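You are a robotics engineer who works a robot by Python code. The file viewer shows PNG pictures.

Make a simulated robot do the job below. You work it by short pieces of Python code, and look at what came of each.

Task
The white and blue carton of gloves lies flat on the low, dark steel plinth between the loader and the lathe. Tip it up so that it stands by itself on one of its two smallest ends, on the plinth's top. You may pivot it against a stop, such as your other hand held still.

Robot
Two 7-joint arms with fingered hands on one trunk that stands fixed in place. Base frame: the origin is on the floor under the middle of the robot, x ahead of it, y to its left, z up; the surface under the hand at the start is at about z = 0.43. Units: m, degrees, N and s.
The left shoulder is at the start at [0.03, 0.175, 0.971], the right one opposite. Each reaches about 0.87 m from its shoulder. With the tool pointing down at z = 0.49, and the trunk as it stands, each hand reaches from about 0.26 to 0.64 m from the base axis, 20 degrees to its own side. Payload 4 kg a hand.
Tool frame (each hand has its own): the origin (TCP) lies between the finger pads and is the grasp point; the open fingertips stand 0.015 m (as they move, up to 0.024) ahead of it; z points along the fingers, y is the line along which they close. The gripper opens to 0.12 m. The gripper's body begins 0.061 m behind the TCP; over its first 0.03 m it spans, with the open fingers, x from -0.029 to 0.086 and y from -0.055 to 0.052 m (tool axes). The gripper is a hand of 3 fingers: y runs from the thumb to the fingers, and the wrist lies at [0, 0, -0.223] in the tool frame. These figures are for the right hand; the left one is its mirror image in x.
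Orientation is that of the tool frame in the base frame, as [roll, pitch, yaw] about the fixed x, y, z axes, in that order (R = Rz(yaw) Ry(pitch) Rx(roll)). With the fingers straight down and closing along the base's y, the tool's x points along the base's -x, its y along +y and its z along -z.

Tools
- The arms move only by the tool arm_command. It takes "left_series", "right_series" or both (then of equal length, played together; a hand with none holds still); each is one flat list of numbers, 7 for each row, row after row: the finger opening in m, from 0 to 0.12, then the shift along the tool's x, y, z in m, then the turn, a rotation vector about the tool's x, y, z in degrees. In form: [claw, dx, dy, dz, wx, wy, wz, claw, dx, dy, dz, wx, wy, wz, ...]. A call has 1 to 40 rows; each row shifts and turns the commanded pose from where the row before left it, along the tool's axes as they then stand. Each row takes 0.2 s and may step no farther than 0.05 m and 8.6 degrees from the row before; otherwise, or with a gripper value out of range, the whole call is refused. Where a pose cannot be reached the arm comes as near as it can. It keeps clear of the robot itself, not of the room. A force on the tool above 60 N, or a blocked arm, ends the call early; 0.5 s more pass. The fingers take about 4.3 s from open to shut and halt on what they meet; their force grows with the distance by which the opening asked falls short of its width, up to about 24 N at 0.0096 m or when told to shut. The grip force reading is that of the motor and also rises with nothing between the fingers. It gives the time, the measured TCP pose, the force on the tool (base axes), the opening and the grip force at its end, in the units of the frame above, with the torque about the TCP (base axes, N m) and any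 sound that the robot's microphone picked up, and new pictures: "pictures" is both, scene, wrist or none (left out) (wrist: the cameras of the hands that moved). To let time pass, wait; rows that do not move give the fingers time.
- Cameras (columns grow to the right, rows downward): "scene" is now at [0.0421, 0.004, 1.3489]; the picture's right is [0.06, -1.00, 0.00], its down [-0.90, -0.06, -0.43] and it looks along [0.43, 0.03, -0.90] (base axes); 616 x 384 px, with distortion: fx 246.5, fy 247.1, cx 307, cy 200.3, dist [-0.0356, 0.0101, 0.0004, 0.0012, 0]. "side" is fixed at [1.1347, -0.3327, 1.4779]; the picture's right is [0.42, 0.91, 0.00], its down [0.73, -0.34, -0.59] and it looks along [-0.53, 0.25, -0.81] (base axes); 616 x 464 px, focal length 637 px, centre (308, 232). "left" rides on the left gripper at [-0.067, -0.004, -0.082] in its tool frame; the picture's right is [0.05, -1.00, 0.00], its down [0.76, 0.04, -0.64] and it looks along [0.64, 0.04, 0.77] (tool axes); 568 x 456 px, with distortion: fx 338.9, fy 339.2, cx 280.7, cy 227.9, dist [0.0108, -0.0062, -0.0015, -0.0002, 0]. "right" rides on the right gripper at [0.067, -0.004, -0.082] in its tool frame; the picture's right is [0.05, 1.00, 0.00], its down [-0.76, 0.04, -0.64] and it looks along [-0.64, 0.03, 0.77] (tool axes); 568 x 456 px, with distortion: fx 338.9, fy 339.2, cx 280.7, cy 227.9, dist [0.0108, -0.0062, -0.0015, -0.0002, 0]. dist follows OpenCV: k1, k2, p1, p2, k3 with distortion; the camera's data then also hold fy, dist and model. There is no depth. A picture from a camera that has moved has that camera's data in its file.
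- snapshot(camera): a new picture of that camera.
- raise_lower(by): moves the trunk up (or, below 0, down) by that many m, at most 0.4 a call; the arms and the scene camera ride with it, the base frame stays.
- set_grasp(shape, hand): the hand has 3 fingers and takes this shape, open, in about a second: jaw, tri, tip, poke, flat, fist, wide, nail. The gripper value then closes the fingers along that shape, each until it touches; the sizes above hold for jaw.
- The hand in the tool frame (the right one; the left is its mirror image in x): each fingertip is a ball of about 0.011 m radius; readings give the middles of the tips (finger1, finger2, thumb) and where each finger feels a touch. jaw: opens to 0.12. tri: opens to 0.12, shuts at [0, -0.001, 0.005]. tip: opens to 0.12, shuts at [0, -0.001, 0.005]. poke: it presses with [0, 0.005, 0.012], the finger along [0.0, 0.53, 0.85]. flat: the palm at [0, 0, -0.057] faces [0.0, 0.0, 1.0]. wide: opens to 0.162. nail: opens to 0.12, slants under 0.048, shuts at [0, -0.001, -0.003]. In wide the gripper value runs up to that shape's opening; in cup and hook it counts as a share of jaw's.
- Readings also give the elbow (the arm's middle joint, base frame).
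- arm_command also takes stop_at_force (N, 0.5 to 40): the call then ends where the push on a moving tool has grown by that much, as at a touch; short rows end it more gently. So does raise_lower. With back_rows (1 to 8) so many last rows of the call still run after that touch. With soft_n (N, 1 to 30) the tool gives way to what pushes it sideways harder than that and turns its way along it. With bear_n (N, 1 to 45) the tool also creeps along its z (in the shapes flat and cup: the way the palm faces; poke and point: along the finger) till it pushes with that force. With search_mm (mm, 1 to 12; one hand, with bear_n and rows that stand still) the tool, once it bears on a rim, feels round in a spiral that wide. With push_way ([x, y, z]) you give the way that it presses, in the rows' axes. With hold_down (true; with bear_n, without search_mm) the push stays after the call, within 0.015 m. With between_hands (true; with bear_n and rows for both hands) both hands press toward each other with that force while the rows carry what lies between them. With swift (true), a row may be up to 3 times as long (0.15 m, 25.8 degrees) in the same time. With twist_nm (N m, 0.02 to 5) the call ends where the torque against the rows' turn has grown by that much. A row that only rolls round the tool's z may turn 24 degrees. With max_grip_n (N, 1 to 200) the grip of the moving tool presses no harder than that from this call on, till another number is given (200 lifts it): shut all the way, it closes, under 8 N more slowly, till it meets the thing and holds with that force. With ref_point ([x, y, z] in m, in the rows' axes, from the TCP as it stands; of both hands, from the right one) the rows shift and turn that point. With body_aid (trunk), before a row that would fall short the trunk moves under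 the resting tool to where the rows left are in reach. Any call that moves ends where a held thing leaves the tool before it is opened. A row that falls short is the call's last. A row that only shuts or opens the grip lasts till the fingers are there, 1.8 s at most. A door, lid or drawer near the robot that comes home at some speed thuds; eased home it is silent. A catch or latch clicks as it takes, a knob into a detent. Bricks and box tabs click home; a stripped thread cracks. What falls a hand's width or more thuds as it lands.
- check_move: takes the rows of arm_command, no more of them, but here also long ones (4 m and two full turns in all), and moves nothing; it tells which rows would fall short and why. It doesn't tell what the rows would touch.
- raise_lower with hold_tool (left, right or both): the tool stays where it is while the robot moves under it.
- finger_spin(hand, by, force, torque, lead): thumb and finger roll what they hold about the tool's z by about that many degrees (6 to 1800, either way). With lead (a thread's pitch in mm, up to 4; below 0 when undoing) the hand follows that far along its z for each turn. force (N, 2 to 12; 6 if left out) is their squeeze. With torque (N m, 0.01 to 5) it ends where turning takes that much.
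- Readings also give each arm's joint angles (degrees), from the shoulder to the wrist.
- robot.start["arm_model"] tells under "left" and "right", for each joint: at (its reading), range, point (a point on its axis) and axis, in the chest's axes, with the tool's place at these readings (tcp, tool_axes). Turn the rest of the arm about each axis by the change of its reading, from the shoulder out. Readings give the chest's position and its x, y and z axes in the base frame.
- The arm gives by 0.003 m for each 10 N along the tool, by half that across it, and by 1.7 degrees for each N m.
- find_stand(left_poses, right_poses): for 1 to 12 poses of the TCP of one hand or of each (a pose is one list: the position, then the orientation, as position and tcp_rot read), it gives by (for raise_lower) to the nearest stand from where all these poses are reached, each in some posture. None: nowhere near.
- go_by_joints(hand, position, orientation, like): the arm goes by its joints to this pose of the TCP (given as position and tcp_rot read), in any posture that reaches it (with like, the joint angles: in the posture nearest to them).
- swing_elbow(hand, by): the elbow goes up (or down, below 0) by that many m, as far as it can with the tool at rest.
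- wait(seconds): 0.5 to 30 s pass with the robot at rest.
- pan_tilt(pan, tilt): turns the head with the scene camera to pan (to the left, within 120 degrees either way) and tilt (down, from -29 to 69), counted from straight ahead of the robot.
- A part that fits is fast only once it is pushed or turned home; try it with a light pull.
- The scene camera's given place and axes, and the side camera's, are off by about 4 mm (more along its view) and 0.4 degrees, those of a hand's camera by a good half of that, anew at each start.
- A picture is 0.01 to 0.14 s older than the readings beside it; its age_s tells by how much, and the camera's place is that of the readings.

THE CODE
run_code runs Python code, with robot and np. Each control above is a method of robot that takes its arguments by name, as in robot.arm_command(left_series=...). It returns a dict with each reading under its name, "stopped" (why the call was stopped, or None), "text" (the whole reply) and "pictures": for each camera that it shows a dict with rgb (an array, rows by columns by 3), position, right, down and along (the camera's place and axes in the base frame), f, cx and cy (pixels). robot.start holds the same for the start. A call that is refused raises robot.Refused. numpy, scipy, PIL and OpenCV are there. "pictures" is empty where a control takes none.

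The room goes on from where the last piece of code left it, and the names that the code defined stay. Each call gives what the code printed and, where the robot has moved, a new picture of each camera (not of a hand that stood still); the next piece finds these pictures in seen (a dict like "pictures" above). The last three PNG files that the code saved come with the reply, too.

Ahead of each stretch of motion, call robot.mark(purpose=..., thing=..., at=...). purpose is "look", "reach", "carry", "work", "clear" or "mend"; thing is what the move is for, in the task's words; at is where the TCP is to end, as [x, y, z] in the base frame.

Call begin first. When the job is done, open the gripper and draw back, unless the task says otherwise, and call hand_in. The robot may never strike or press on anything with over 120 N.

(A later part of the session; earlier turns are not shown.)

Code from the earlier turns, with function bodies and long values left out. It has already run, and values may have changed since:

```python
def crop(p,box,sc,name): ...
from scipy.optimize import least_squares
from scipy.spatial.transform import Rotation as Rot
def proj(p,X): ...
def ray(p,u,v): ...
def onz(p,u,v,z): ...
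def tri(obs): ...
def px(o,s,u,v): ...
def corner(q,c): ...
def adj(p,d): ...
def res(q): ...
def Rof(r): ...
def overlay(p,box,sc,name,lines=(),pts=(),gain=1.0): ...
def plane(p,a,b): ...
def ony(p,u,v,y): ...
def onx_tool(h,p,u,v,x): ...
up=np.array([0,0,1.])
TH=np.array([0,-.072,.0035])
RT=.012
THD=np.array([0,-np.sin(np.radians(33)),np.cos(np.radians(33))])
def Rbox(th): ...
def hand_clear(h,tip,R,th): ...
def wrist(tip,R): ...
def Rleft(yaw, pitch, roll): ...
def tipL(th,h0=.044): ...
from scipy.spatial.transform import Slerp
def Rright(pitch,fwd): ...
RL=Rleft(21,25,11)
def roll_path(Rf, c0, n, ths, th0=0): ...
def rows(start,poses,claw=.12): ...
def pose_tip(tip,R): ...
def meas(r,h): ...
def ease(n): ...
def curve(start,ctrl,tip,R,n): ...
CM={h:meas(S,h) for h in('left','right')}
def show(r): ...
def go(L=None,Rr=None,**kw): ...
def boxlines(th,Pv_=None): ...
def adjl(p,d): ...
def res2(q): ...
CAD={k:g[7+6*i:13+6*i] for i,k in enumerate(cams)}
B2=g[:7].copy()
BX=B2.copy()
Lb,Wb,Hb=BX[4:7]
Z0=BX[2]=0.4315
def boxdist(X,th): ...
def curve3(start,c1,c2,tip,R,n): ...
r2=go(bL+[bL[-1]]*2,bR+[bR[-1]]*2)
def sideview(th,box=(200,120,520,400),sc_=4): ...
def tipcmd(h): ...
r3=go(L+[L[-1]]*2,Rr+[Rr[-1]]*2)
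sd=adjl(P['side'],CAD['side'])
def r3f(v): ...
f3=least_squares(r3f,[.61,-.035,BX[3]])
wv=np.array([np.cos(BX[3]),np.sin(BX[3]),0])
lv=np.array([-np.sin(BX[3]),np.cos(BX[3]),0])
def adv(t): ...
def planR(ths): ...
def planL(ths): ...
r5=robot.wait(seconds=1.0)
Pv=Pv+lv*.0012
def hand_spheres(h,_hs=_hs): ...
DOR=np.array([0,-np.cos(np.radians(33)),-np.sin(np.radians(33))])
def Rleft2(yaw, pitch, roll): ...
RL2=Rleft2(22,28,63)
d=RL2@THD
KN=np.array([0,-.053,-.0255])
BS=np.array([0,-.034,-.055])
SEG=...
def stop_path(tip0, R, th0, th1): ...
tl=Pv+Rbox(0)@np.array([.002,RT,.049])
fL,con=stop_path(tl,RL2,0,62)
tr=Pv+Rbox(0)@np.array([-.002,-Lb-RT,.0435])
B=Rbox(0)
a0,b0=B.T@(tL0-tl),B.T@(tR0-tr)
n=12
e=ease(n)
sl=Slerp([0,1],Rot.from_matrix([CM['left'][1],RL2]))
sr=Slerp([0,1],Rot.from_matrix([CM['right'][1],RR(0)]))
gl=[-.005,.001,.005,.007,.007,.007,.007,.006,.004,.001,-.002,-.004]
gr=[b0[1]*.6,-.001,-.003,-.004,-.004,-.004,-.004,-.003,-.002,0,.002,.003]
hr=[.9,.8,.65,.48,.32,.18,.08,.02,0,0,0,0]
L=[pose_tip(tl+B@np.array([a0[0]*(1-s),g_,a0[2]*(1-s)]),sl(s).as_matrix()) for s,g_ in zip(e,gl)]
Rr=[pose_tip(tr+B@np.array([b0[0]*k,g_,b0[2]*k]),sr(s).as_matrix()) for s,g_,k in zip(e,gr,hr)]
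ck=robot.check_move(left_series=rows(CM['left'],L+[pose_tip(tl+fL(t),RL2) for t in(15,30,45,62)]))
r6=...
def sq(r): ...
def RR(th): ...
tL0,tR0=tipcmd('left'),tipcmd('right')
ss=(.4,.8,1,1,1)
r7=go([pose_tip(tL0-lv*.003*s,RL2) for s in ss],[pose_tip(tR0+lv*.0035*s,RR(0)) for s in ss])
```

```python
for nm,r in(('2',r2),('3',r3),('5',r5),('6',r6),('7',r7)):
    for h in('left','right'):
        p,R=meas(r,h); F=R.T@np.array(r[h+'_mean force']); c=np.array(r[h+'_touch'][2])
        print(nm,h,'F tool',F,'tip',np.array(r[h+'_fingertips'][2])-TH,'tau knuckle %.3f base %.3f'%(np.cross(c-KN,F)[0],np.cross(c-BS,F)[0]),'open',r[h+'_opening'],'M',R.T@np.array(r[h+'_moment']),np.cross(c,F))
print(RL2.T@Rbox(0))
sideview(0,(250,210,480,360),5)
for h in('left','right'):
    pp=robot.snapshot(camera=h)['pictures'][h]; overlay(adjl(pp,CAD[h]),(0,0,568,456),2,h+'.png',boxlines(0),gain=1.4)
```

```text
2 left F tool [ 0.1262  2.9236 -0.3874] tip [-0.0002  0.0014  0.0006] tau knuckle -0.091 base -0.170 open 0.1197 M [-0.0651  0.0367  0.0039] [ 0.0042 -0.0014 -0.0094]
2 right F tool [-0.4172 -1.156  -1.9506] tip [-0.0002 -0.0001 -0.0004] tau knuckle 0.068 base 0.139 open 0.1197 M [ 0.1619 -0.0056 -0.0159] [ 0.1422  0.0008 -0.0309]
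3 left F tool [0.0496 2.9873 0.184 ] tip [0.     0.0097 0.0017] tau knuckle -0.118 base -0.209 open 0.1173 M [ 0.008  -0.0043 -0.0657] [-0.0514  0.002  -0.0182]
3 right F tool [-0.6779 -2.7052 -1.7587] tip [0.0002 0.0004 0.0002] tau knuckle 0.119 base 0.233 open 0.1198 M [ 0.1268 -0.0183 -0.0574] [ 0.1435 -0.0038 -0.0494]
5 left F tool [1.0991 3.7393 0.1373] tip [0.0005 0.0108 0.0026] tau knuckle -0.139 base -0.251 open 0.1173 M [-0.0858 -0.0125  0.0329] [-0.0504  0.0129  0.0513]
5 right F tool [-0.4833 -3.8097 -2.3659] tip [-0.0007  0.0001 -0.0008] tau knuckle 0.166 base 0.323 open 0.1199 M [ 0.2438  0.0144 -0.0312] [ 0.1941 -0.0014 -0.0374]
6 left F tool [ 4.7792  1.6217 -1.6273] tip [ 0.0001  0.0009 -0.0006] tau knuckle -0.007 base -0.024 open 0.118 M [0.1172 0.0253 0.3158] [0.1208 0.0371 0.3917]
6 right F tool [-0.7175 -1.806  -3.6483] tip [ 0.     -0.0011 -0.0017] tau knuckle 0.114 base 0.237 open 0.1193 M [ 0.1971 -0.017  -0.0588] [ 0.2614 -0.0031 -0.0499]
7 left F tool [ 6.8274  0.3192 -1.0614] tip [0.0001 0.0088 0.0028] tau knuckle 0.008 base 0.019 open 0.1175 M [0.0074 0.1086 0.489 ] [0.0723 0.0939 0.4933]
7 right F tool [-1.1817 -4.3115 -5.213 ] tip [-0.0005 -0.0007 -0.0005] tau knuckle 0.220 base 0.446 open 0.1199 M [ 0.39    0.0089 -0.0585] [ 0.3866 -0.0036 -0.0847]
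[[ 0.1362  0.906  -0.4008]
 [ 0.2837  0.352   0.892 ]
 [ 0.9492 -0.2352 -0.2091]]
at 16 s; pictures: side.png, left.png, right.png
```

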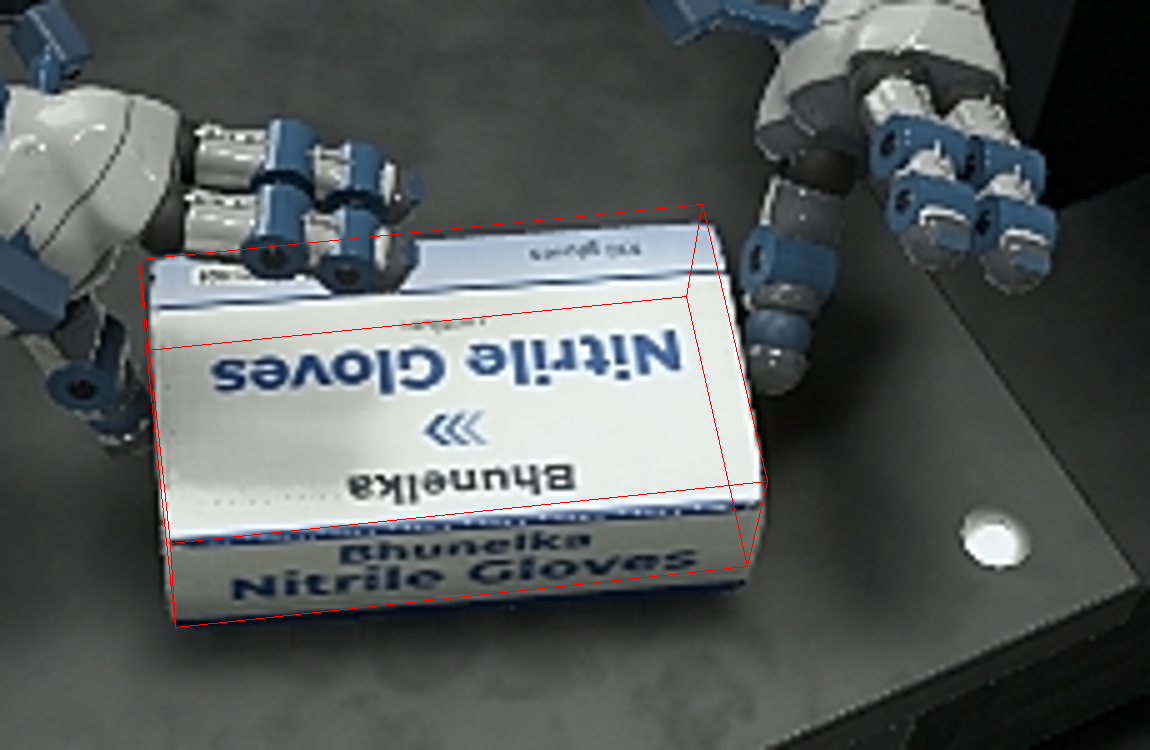

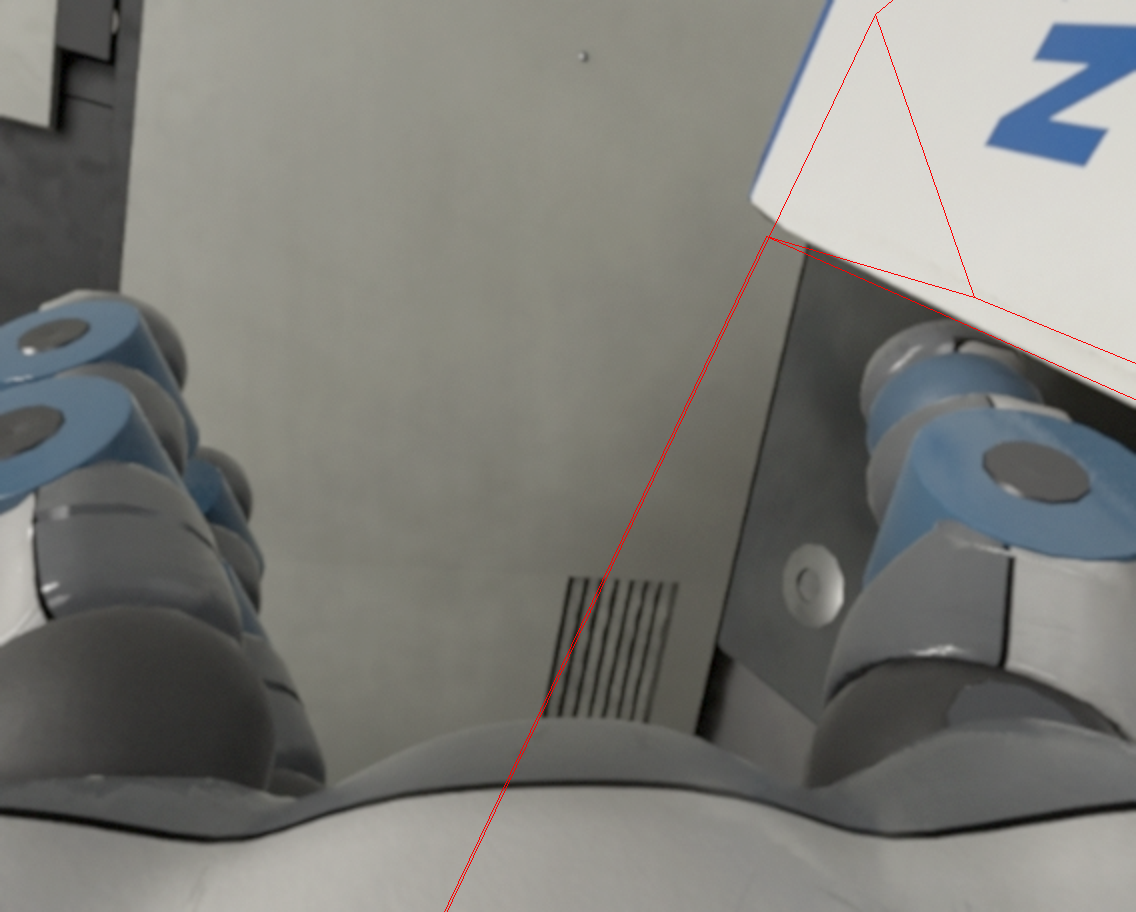

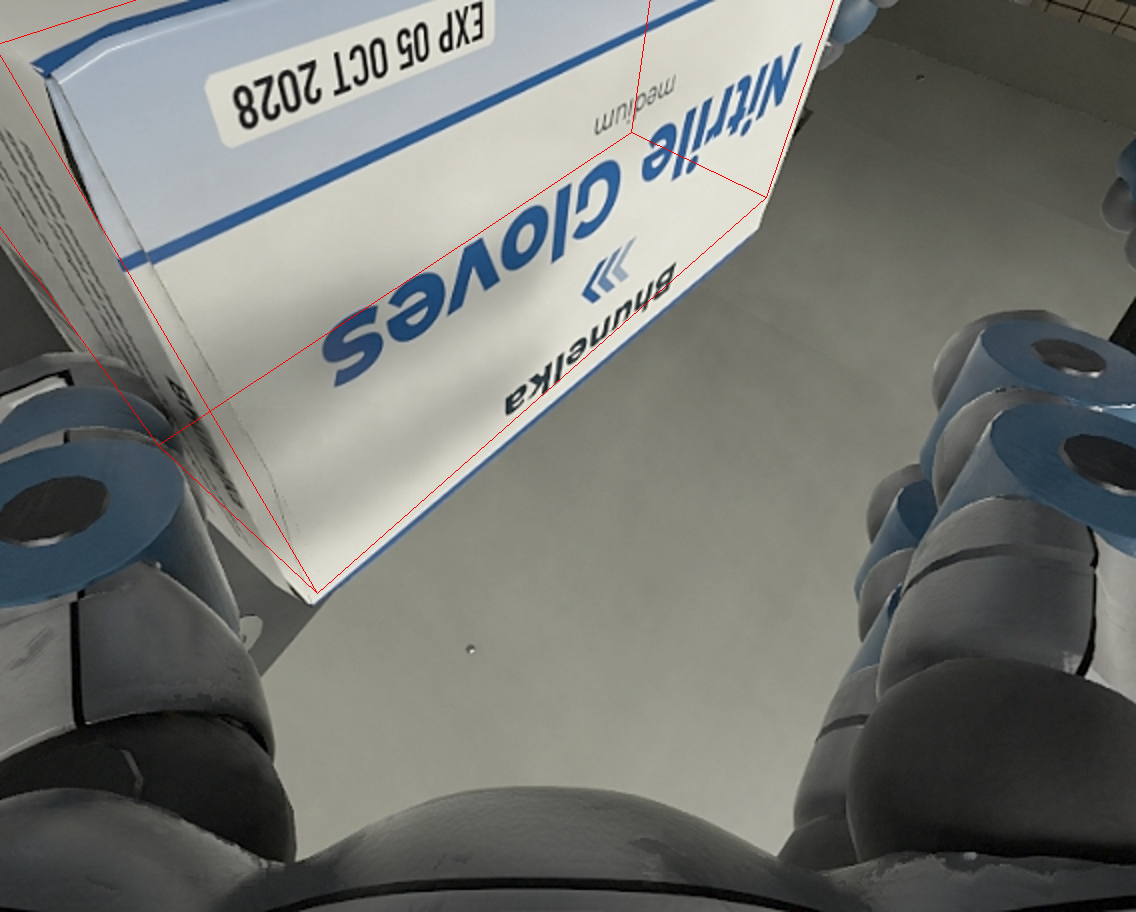

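```python
def fitpose(ob,th0):
    def Rm(v): return Rot.from_euler('z',v[3]).as_matrix()@Rot.from_euler('x',-v[4]).as_matrix()@Rot.from_euler('y',v[5]).as_matrix()
    def rf(v): return np.concatenate([(proj(p,v[:3]+Rm(v)@np.array([c[1]*Wb/2,(c[0]-1)*Lb/2,c[2]*Hb]))[0]-uv)/s for p,c,uv,s in ob])
    f=least_squares(rf,np.r_[Pv,BX[3],np.radians(th0),0]); print('P',f.x[:3],'yaw,tilt,roll',np.degrees(f.x[3:]),'res',np.round(f.fun,1)); return f.x
cl=adjl(robot.snapshot(camera='left')['pictures']['left'],CAD['left']); cr=adjl(robot.snapshot(camera='right')['pictures']['right'],CAD['right'])
ob=[(sd,c,px((250,210),5,*uv),.6) for c,uv in[((-1,-1,1),(148,260)),((1,-1,1),(714,221)),((1,1,1),(768,503)),((-1,1,1),(167,545)),((-1,1,0),(174,628)),((1,1,0),(748,588))]]
ob+=[(cl,(1,1,1),px((0,0),2,749,201),3)]+[(cr,c,px((0,0),2,*uv),2.5) for c,uv in[((-1,-1,1),(45,75)),((-1,1,1),(314,606)),((1,1,1),(761,229))]]
v=fitpose(ob,0)
def setbox(v):
    global wv,lv,Pv
    BX[3]=v[3]; wv=np.array([np.cos(BX[3]),np.sin(BX[3]),0]); lv=np.array([-np.sin(BX[3]),np.cos(BX[3]),0]); Pv=np.array([v[0],v[1],Z0])
setbox(v); show(r7)
```

```text
P [0.6551 0.0655 0.4344] yaw,tilt,roll [-20.2445  -0.2628   0.7097] res [-0.7 -0.   0.2 -0.1 -0.2  0.3 -1.   1.  -1.1  0.5 -0.4 -0.4 -1.5  1.9  0.3 -0.5  0.2  0.2 -0.1 -0.7]
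t 16.1 stopped None chest [0.0014, -0.0004, 0.9713]
left tip(w,l,up) [-0.0026  0.0121  0.055 ] F [-0.7327  5.1656 -2.7   ] M [0.45, -0.22, -0.01] thumb [ 0.0001 -0.0632  0.0063] err [-0.0002  0.0036 -0.0009] [1.05 0.08 0.05]
right tip(w,l,up) [-0.0033 -0.2221  0.0441] F [ 0.3874 -6.2522 -1.    ] M [-0.36, 0.16, -0.02] thumb [-0.0005 -0.0727  0.003 ] err [-0.0005 -0.0039  0.0002] [-0.74  0.1  -0.02]
left_mean force [2.05, 6.26, -2.11]
left_touch [None, None, [-0.0074, -0.0726, 0.0149]]
right_mean force [-2.33, -6.46, -0.02]
right_touch [None, None, [0.0016, -0.0658, 0.0101]]
left joints allow a turn about the tool's z of [240.0, -150.0]
right joints allow a turn about the tool's z of [340.0, -110.0]
at 16 s; pictures: none, as the robot has not moved
```

```python
YAWR=f3.x[2]
def RR(th): return Rot.from_euler('z',YAWR-BX[3]).as_matrix()@Rright(38+12*th/90,15+8*th/90)
print(np.degrees(Rot.from_matrix(RR(0)@CM['right'][1].T).magnitude()))
TH2=np.array([0,-.0632,.0063])
SEG=np.array([np.r_[TH2+(KN-TH2)*s,RT+.0005*s] for s in np.linspace(0,1,70)]+[np.r_[KN+(BS-KN)*s,.013] for s in np.linspace(0,1,20)]); SEG[:,:3]+=TH-TH2
p,R=meas(r7,'left'); tl=p+R@TH2-up*.003
preL0=Rbox(0).T@(CM['left'][0]+RL2@TH2-(p+R@TH2)); cR0=Rbox(0).T@(tipcmd('right')-Pv); preR0=cR0[1]+Lb+.0114
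print(preL0,cR0,preR0)
fL,con=stop_path(tl,RL2,0,64); Pv0=Pv.copy()
for t in(0,15,30,45,60): print(t,Rbox(0).T@(tl+fL(t)-Pv),con[t*4])
dR=0.;dL=np.zeros(3)
def poseR(t,k=1):
    c=roll_path(RR,cR0,[0,-1,0],np.linspace(0,t,10))[-1]
    c[1]+=k*(np.interp(t,[0,20,45,60,90],[.0075,.007,.006,.005,.005])-preR0)+dR
    return pose_tip(Pv0+Rbox(t)@c,RR(t))
def poseL(t,k=1):
    m=-preL0[1]+k*(np.interp(t,[0,20,45,60],[.0075,.0068,.0045,.003])+preL0[1])
    tip=tl+fL(t)+Rbox(0)@np.array([preL0[0],0,preL0[2]+.003-k*.0045])-Rbox(.4*t)[:,1]*m+dL
    return (tip-RL2@TH2,RL2)
seq=[(0,.5),(0,1),(.7,1),(2.2,1),(4.5,1),(7.5,1),(10.3,1),(12,1)]
print(poseL(0,0)[0]-CM['left'][0],poseR(0,0)[0]-CM['right'][0])
r8=go([poseL(*s) for s in seq],[poseR(*s) for s in seq])
def views(t):
    sideview(t)
    for h in('left','right'):
        pp=robot.snapshot(camera=h)['pictures'][h]; overlay(adjl(pp,CAD[h]),(0,0,568,456),2,h+'.png',boxlines(t),gain=1.4)
views(12)
```

```text
1.393106046978633e-15
[ 0.0002 -0.0047  0.0013] [-0.003  -0.2166  0.0435] 0.005559402700056067
0 [-0.0026  0.012   0.052 ] [-0.0026  0.      0.052 ]
15 [-0.0026  0.0258  0.0502] [-0.0026  0.      0.0551]
30 [-0.0026  0.0395  0.0445] [-0.0026  0.      0.0582]
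45 [-0.0026  0.0526  0.0344] [-0.0102  0.      0.0636]
60 [-0.0026  0.0627  0.0213] [-0.0102  0.      0.0636]
[0. 0. 0.] [0. 0. 0.]
t 18.2 stopped None chest [0.0012, -0.0005, 0.9713]
left tip(w,l,up) [-0.0044  0.021   0.0526] F [-0.8672  8.4201  0.1   ] M [0.47, -0.13, -0.13] thumb [-0.0003 -0.062   0.0057] err [-0.0016  0.0038  0.0004] [ 0.95  0.09 -0.05]
right tip(w,l,up) [-0.0024 -0.2091  0.0862] F [ 0.4426 -9.003  -0.5   ] M [-0.47, 0.19, -0.04] thumb [-0.0001 -0.0712  0.0025] err [ 0.0008 -0.0065 -0.0007] [-0.75 -0.21 -0.03]
left_touch [None, None, [-0.0092, -0.0662, 0.0101]]
right_touch [None, None, [0.0022, -0.0657, 0.0113]]
left joints allow a turn about the tool's z of [230.0, -150.0]
right joints allow a turn about the tool's z of [350.0, -130.0]
at 18 s; pictures: scene, right, left, side, side.png, left.png, right.png
```

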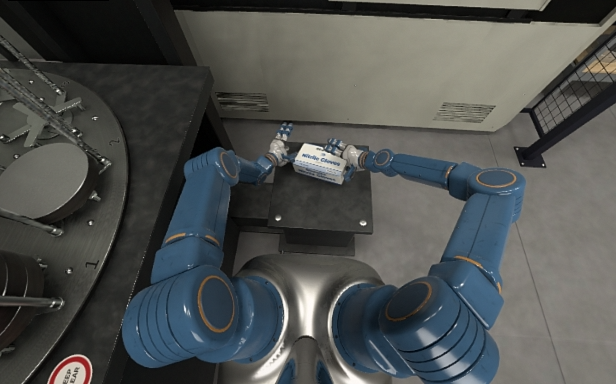

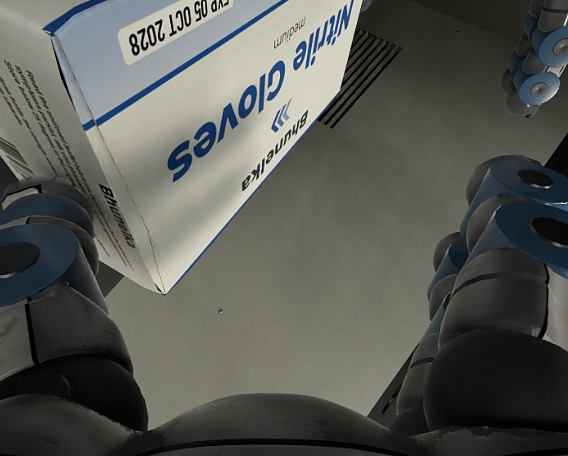

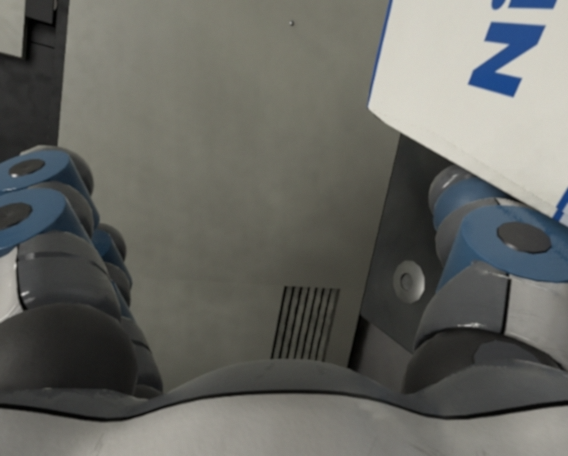

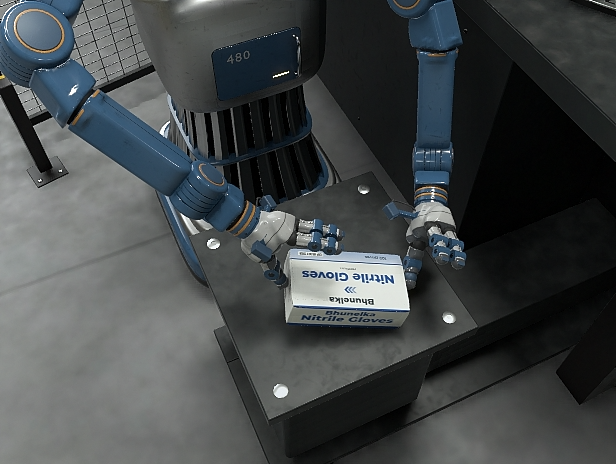

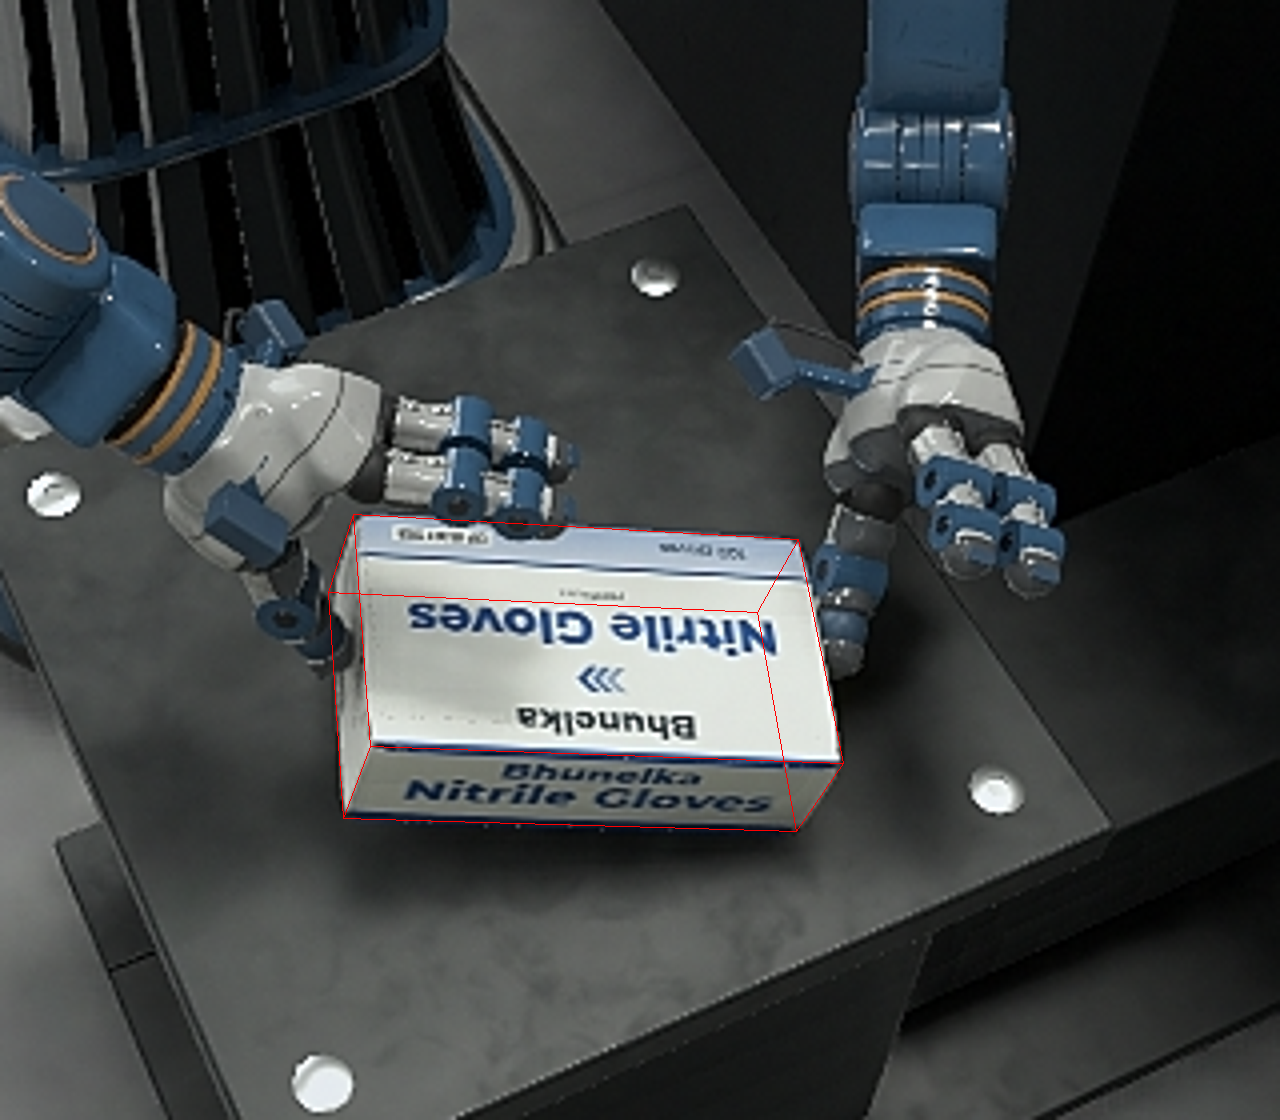

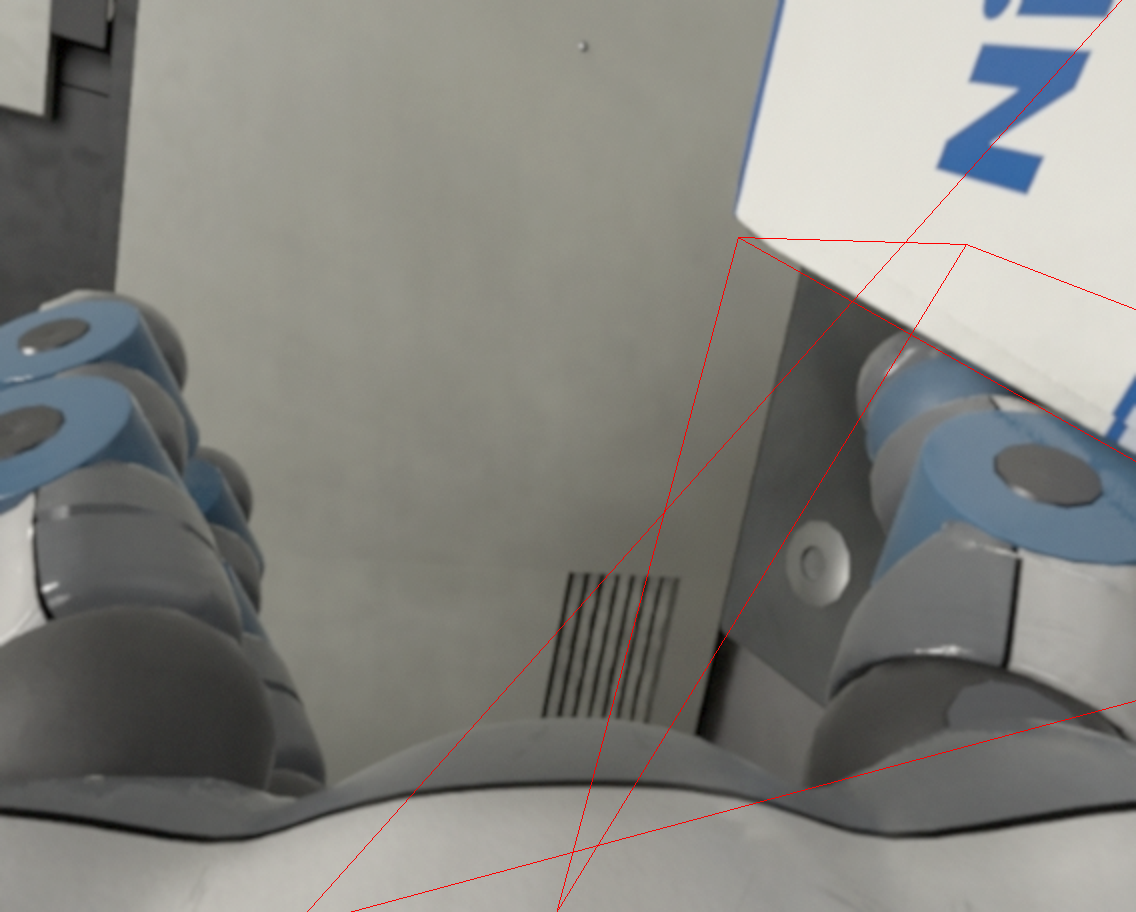

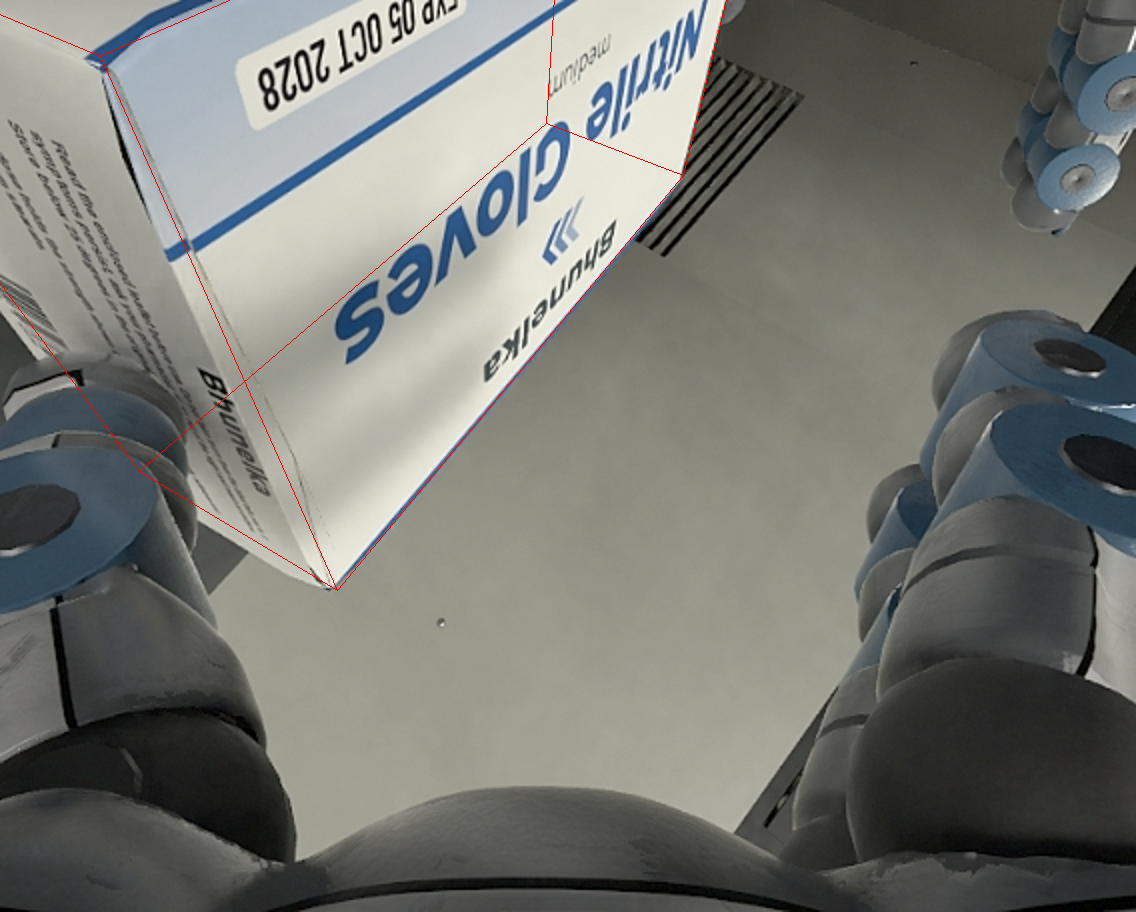

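```python
ths=12+30*ease(11)
r9=go([poseL(t) for t in ths],[poseR(t) for t in ths]); views(42)
print(Rbox(42).T@np.array(r9['right_contact_force']))
```

```text
t 20.9 stopped None chest [0.0013, -0.0005, 0.9713]
left tip(w,l,up) [-0.0053  0.0488  0.0358] F [-1.7116  8.1087 -4.    ] M [0.43, -0.23, -0.23] thumb [-0.0008 -0.0643  0.0058] err [-0.0019  0.003  -0.0011] [ 1.15  0.06 -0.35]
right tip(w,l,up) [-0.0037 -0.1374  0.1767] F [ 1.4693 -7.4519  3.6   ] M [-0.59, 0.14, -0.02] thumb [ 0.0008 -0.0678  0.0046] err [ 0.0004 -0.0036  0.0024] [-1.2  -0.27 -0.08]
left_touch [None, None, [-0.0108, -0.0592, -0.0063]]
right_touch [None, None, [0.0038, -0.0668, 0.0142]]
left joints allow a turn about the tool's z of [230.0, -130.0]
right joints allow a turn about the tool's z of [360.0, -230.0]
[ 1.4693 -7.9467 -2.311 ]
at 21 s; pictures: scene, right, left, side, side.png, left.png, right.png
```

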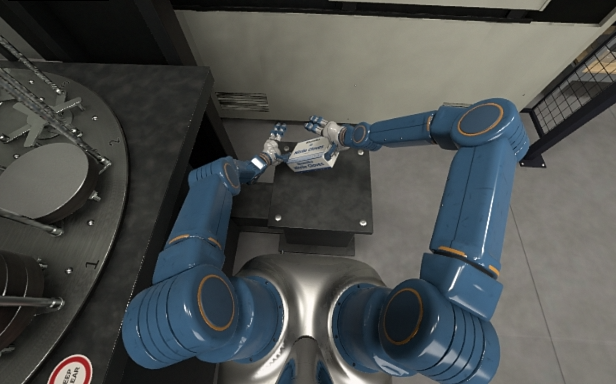

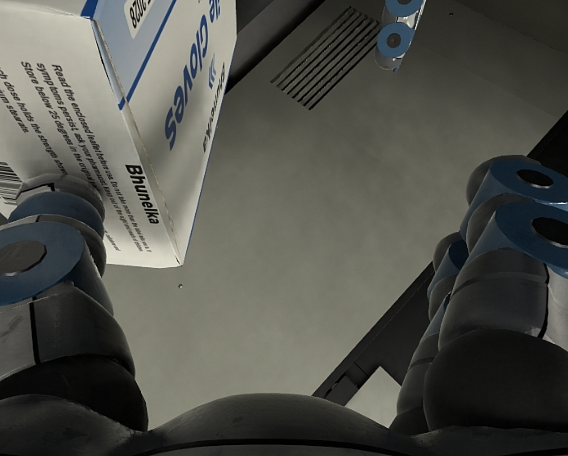

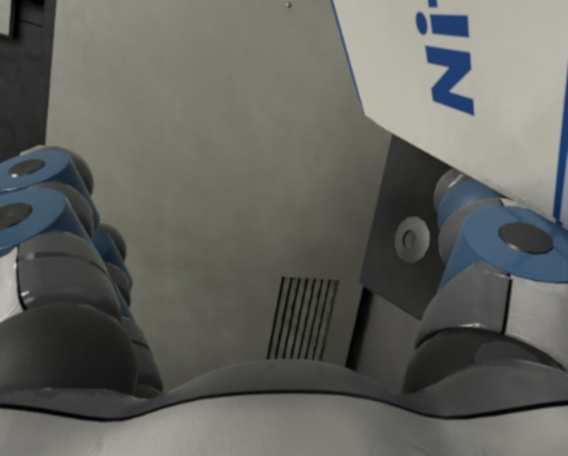

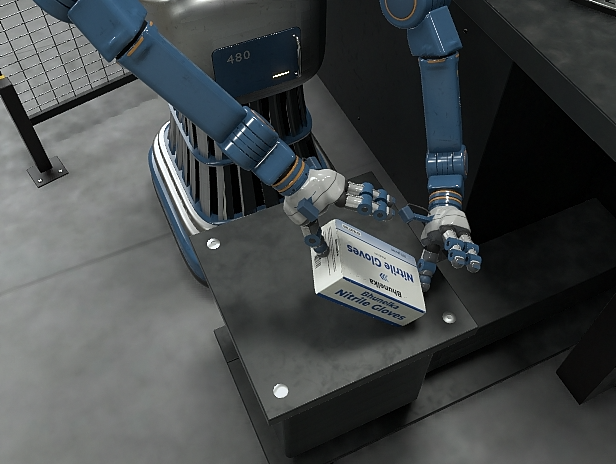

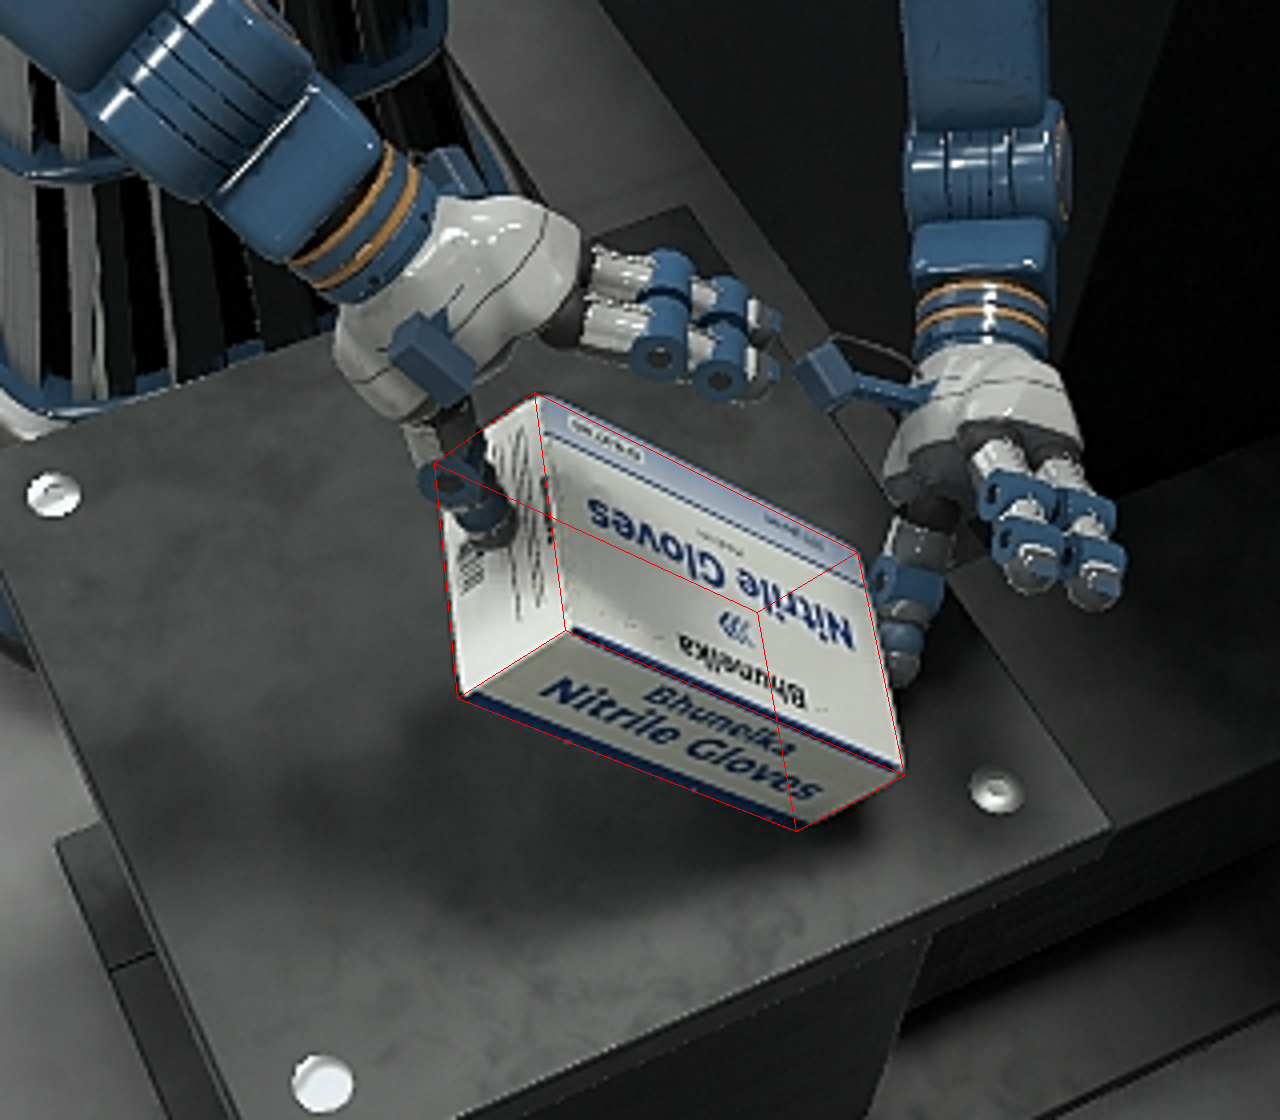

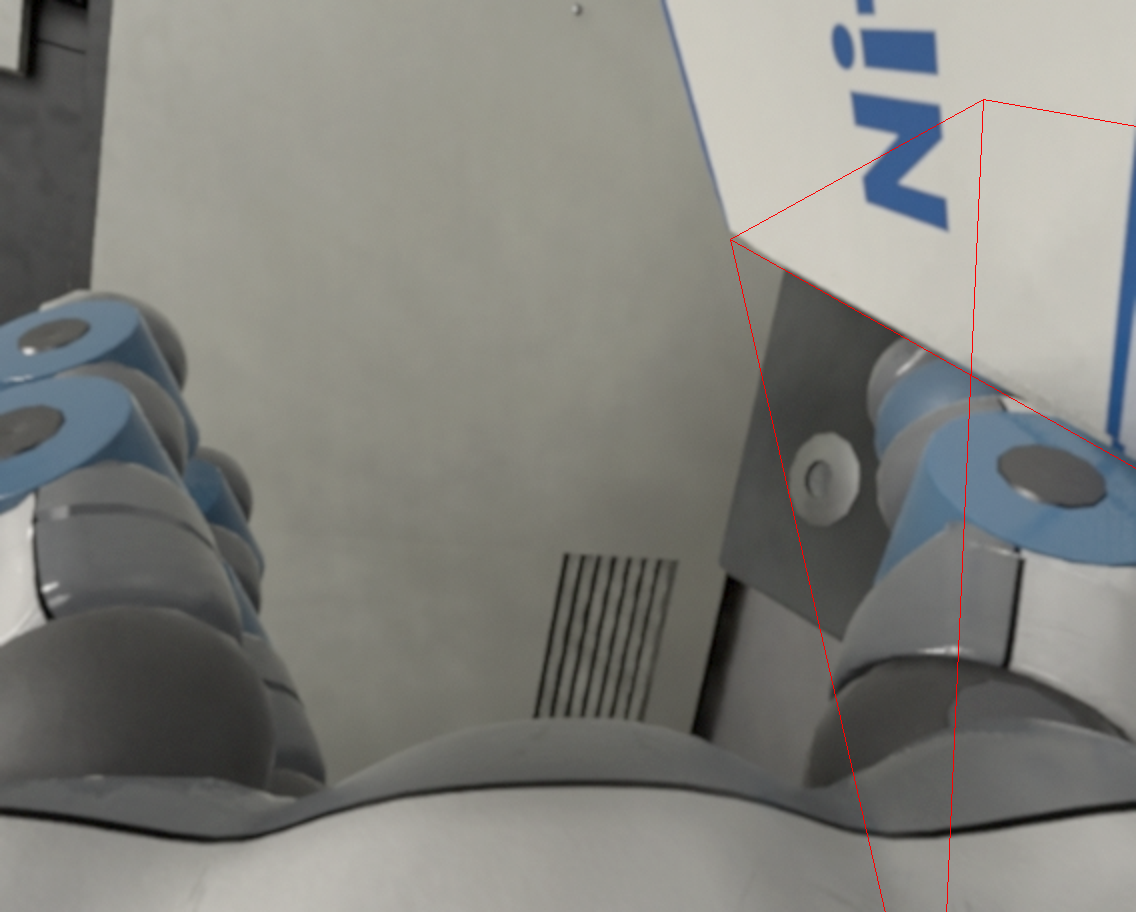

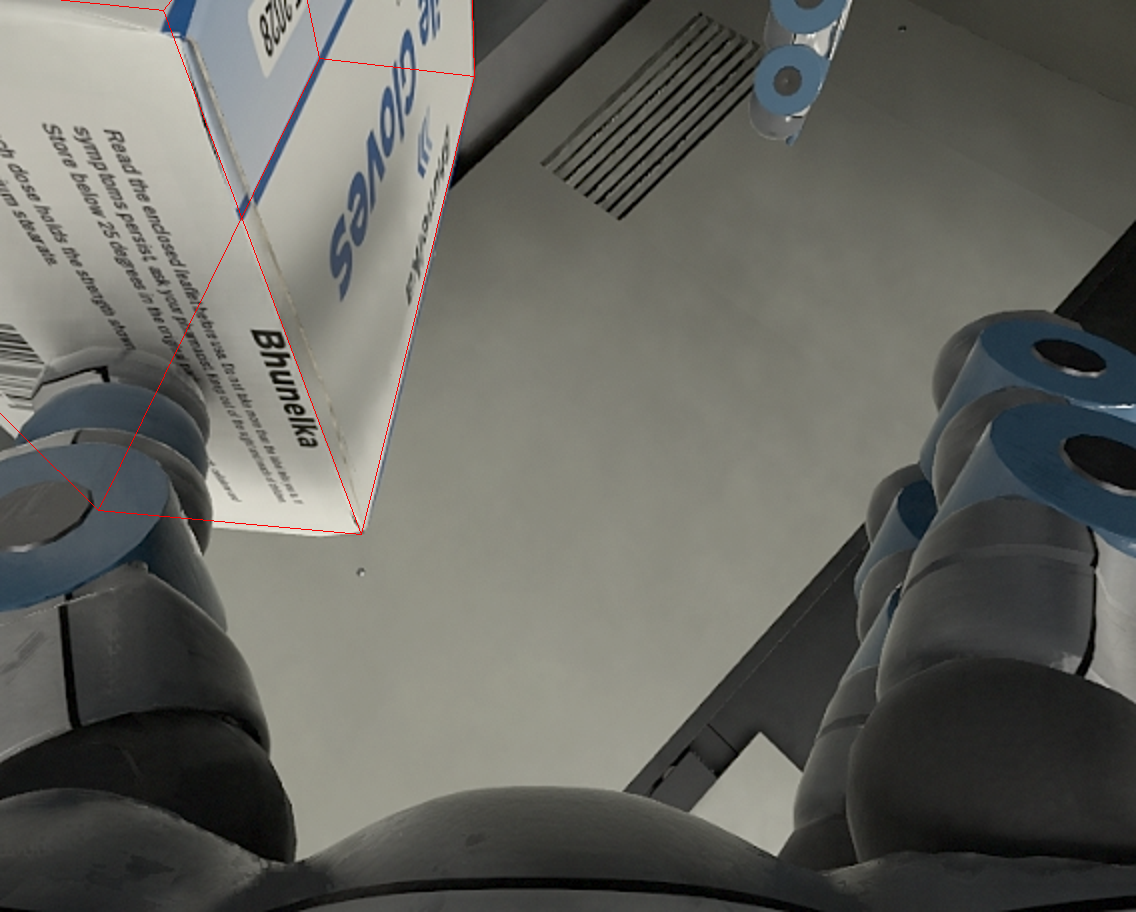

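```python
def gapL(pose,t):
    X=pose[0]+(SEG[:,:3]-TH+TH2)@pose[1].T; return (boxdist(X,t)-SEG[:,3]).min()
g0=gapL(meas(r9,'left'),42); print('gap measured',g0,'commanded',gapL(CM['left'],42))
p,R=meas(r9,'right'); print('right tip in carton frame',Rbox(42).T@(p+R@np.array(r9['right_fingertips'][2])-Pv))
cR42=Rbox(42).T@(tipcmd('right')-Pv); print(cR42)
def RR2(th):
    s=(th-42)/48; p0,f0=38+12*42/90,15+8*42/90
    return Rot.from_euler('z',YAWR-BX[3]).as_matrix()@Rright(p0+(72-p0)*s,f0+(32-f0)*s)
def poseR2(t,pre=None):
    c=roll_path(RR2,cR42,[0,-1,0],np.linspace(42,t,10),42)[-1]
    c[1]=-Lb-.0114+(np.interp(t,[42,60,69,90],[cR42[1]+Lb+.0114,.0045,.0037,.003]) if pre is None else pre)
    return pose_tip(Pv+Rbox(t)@c,RR2(t))
from scipy.optimize import brentq
def poseL2(t):
    p,R=poseL(min(t,np.interp(t,[54,60,66],[54,58.5,60])))
    want=np.interp(t,[42,55,63,69],[gapL(CM['left'],42),-.003,-.0005,.002])
    s=brentq(lambda s:gapL((p+lv*s,R),t)-want,-.004,.03); return (p+lv*s,R)
ths=42+27*ease(11); L=[poseL2(t) for t in ths]; Rr=[poseR2(t) for t in ths]
for t,a in zip(ths,L): print(round(t,1),Rbox(0).T@(a[0]+a[1]@TH2-Pv),np.linalg.norm(a[0]+a[1]@[0,0,-.223]-[.03,.175,.971]).round(3))
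e=poseR2(90); print(np.linalg.norm(e[0]+e[1]@[0,0,-.223]-[.03,-.175,.971]))
ck=robot.check_move(left_series=rows(CM['left'],L+[L[-1]]*2),right_series=rows(CM['right'],Rr+[poseR2(80),e])); print(ck['text'])
if 'every row is in reach' in ck['text'] and abs(g0)<.002:
    r10=go(L,Rr); views(69); print(Rbox(69).T@np.array(r10['right_contact_force']))
```

```text
gap measured -0.0002674354734460826 commanded -0.0045781786768154115
right tip in carton frame [-0.0037 -0.2203  0.0393]
[-0.0038 -0.216   0.0359]
42.6 [-0.0023  0.0462  0.0374] 0.622
44.4 [-0.0023  0.0478  0.0361] 0.623
46.9 [-0.0023  0.0502  0.034 ] 0.625
50.1 [-0.0023  0.0529  0.0314] 0.628
53.7 [-0.0023  0.0559  0.0282] 0.631
57.3 [-0.0023  0.0596  0.0256] 0.634
60.9 [-0.0023  0.0637  0.0235] 0.637
64.1 [-0.0023  0.068   0.0227] 0.639
66.6 [-0.0023  0.071   0.0223] 0.641
68.4 [-0.0023  0.0728  0.0223] 0.642
69.0 [-0.0023  0.0733  0.0223] 0.642
0.6193168112151927
every row is in reach
left fingertips at the last pose, as now bent (base frame): [[0.721, 0.158, 0.58], [0.734, 0.183, 0.568], [0.677, 0.137, 0.453]]
right fingertips at the last pose, as now bent (base frame): [[0.69, 0.232, 0.688], [0.713, 0.22, 0.703], [0.66, 0.101, 0.653]]
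t 23.4 stopped None chest [0.0003, 0.0002, 0.9706]
left tip(w,l,up) [-0.0027  0.076   0.0232] F [-0.1737  2.494  -0.2   ] M [0.16, -0.05, -0.03] thumb [ 0.0001 -0.0617  0.0072] err [-0.0015  0.0016  0.0001] [ 0.65  0.12 -0.15]
right tip(w,l,up) [-0.0037 -0.0388  0.225 ] F [-0.4292 -1.4373  4.8   ] M [-0.41, 0.15, -0.02] thumb [-0.0005 -0.063   0.0058] err [ 0.0004 -0.0003  0.0057] [-0.41 -0.15  0.12]
left_touch [None, None, [-0.0092, -0.068, 0.01]]
right_touch [None, None, [0.0067, -0.0738, 0.0142]]
left joints allow a turn about the tool's z of [230.0, -120.0]
right joints allow a turn about the tool's z of [360.0, -250.0]
[-0.4292 -4.9963  0.3783]
at 23 s; pictures: scene, right, left, side, side.png, left.png, right.png
```

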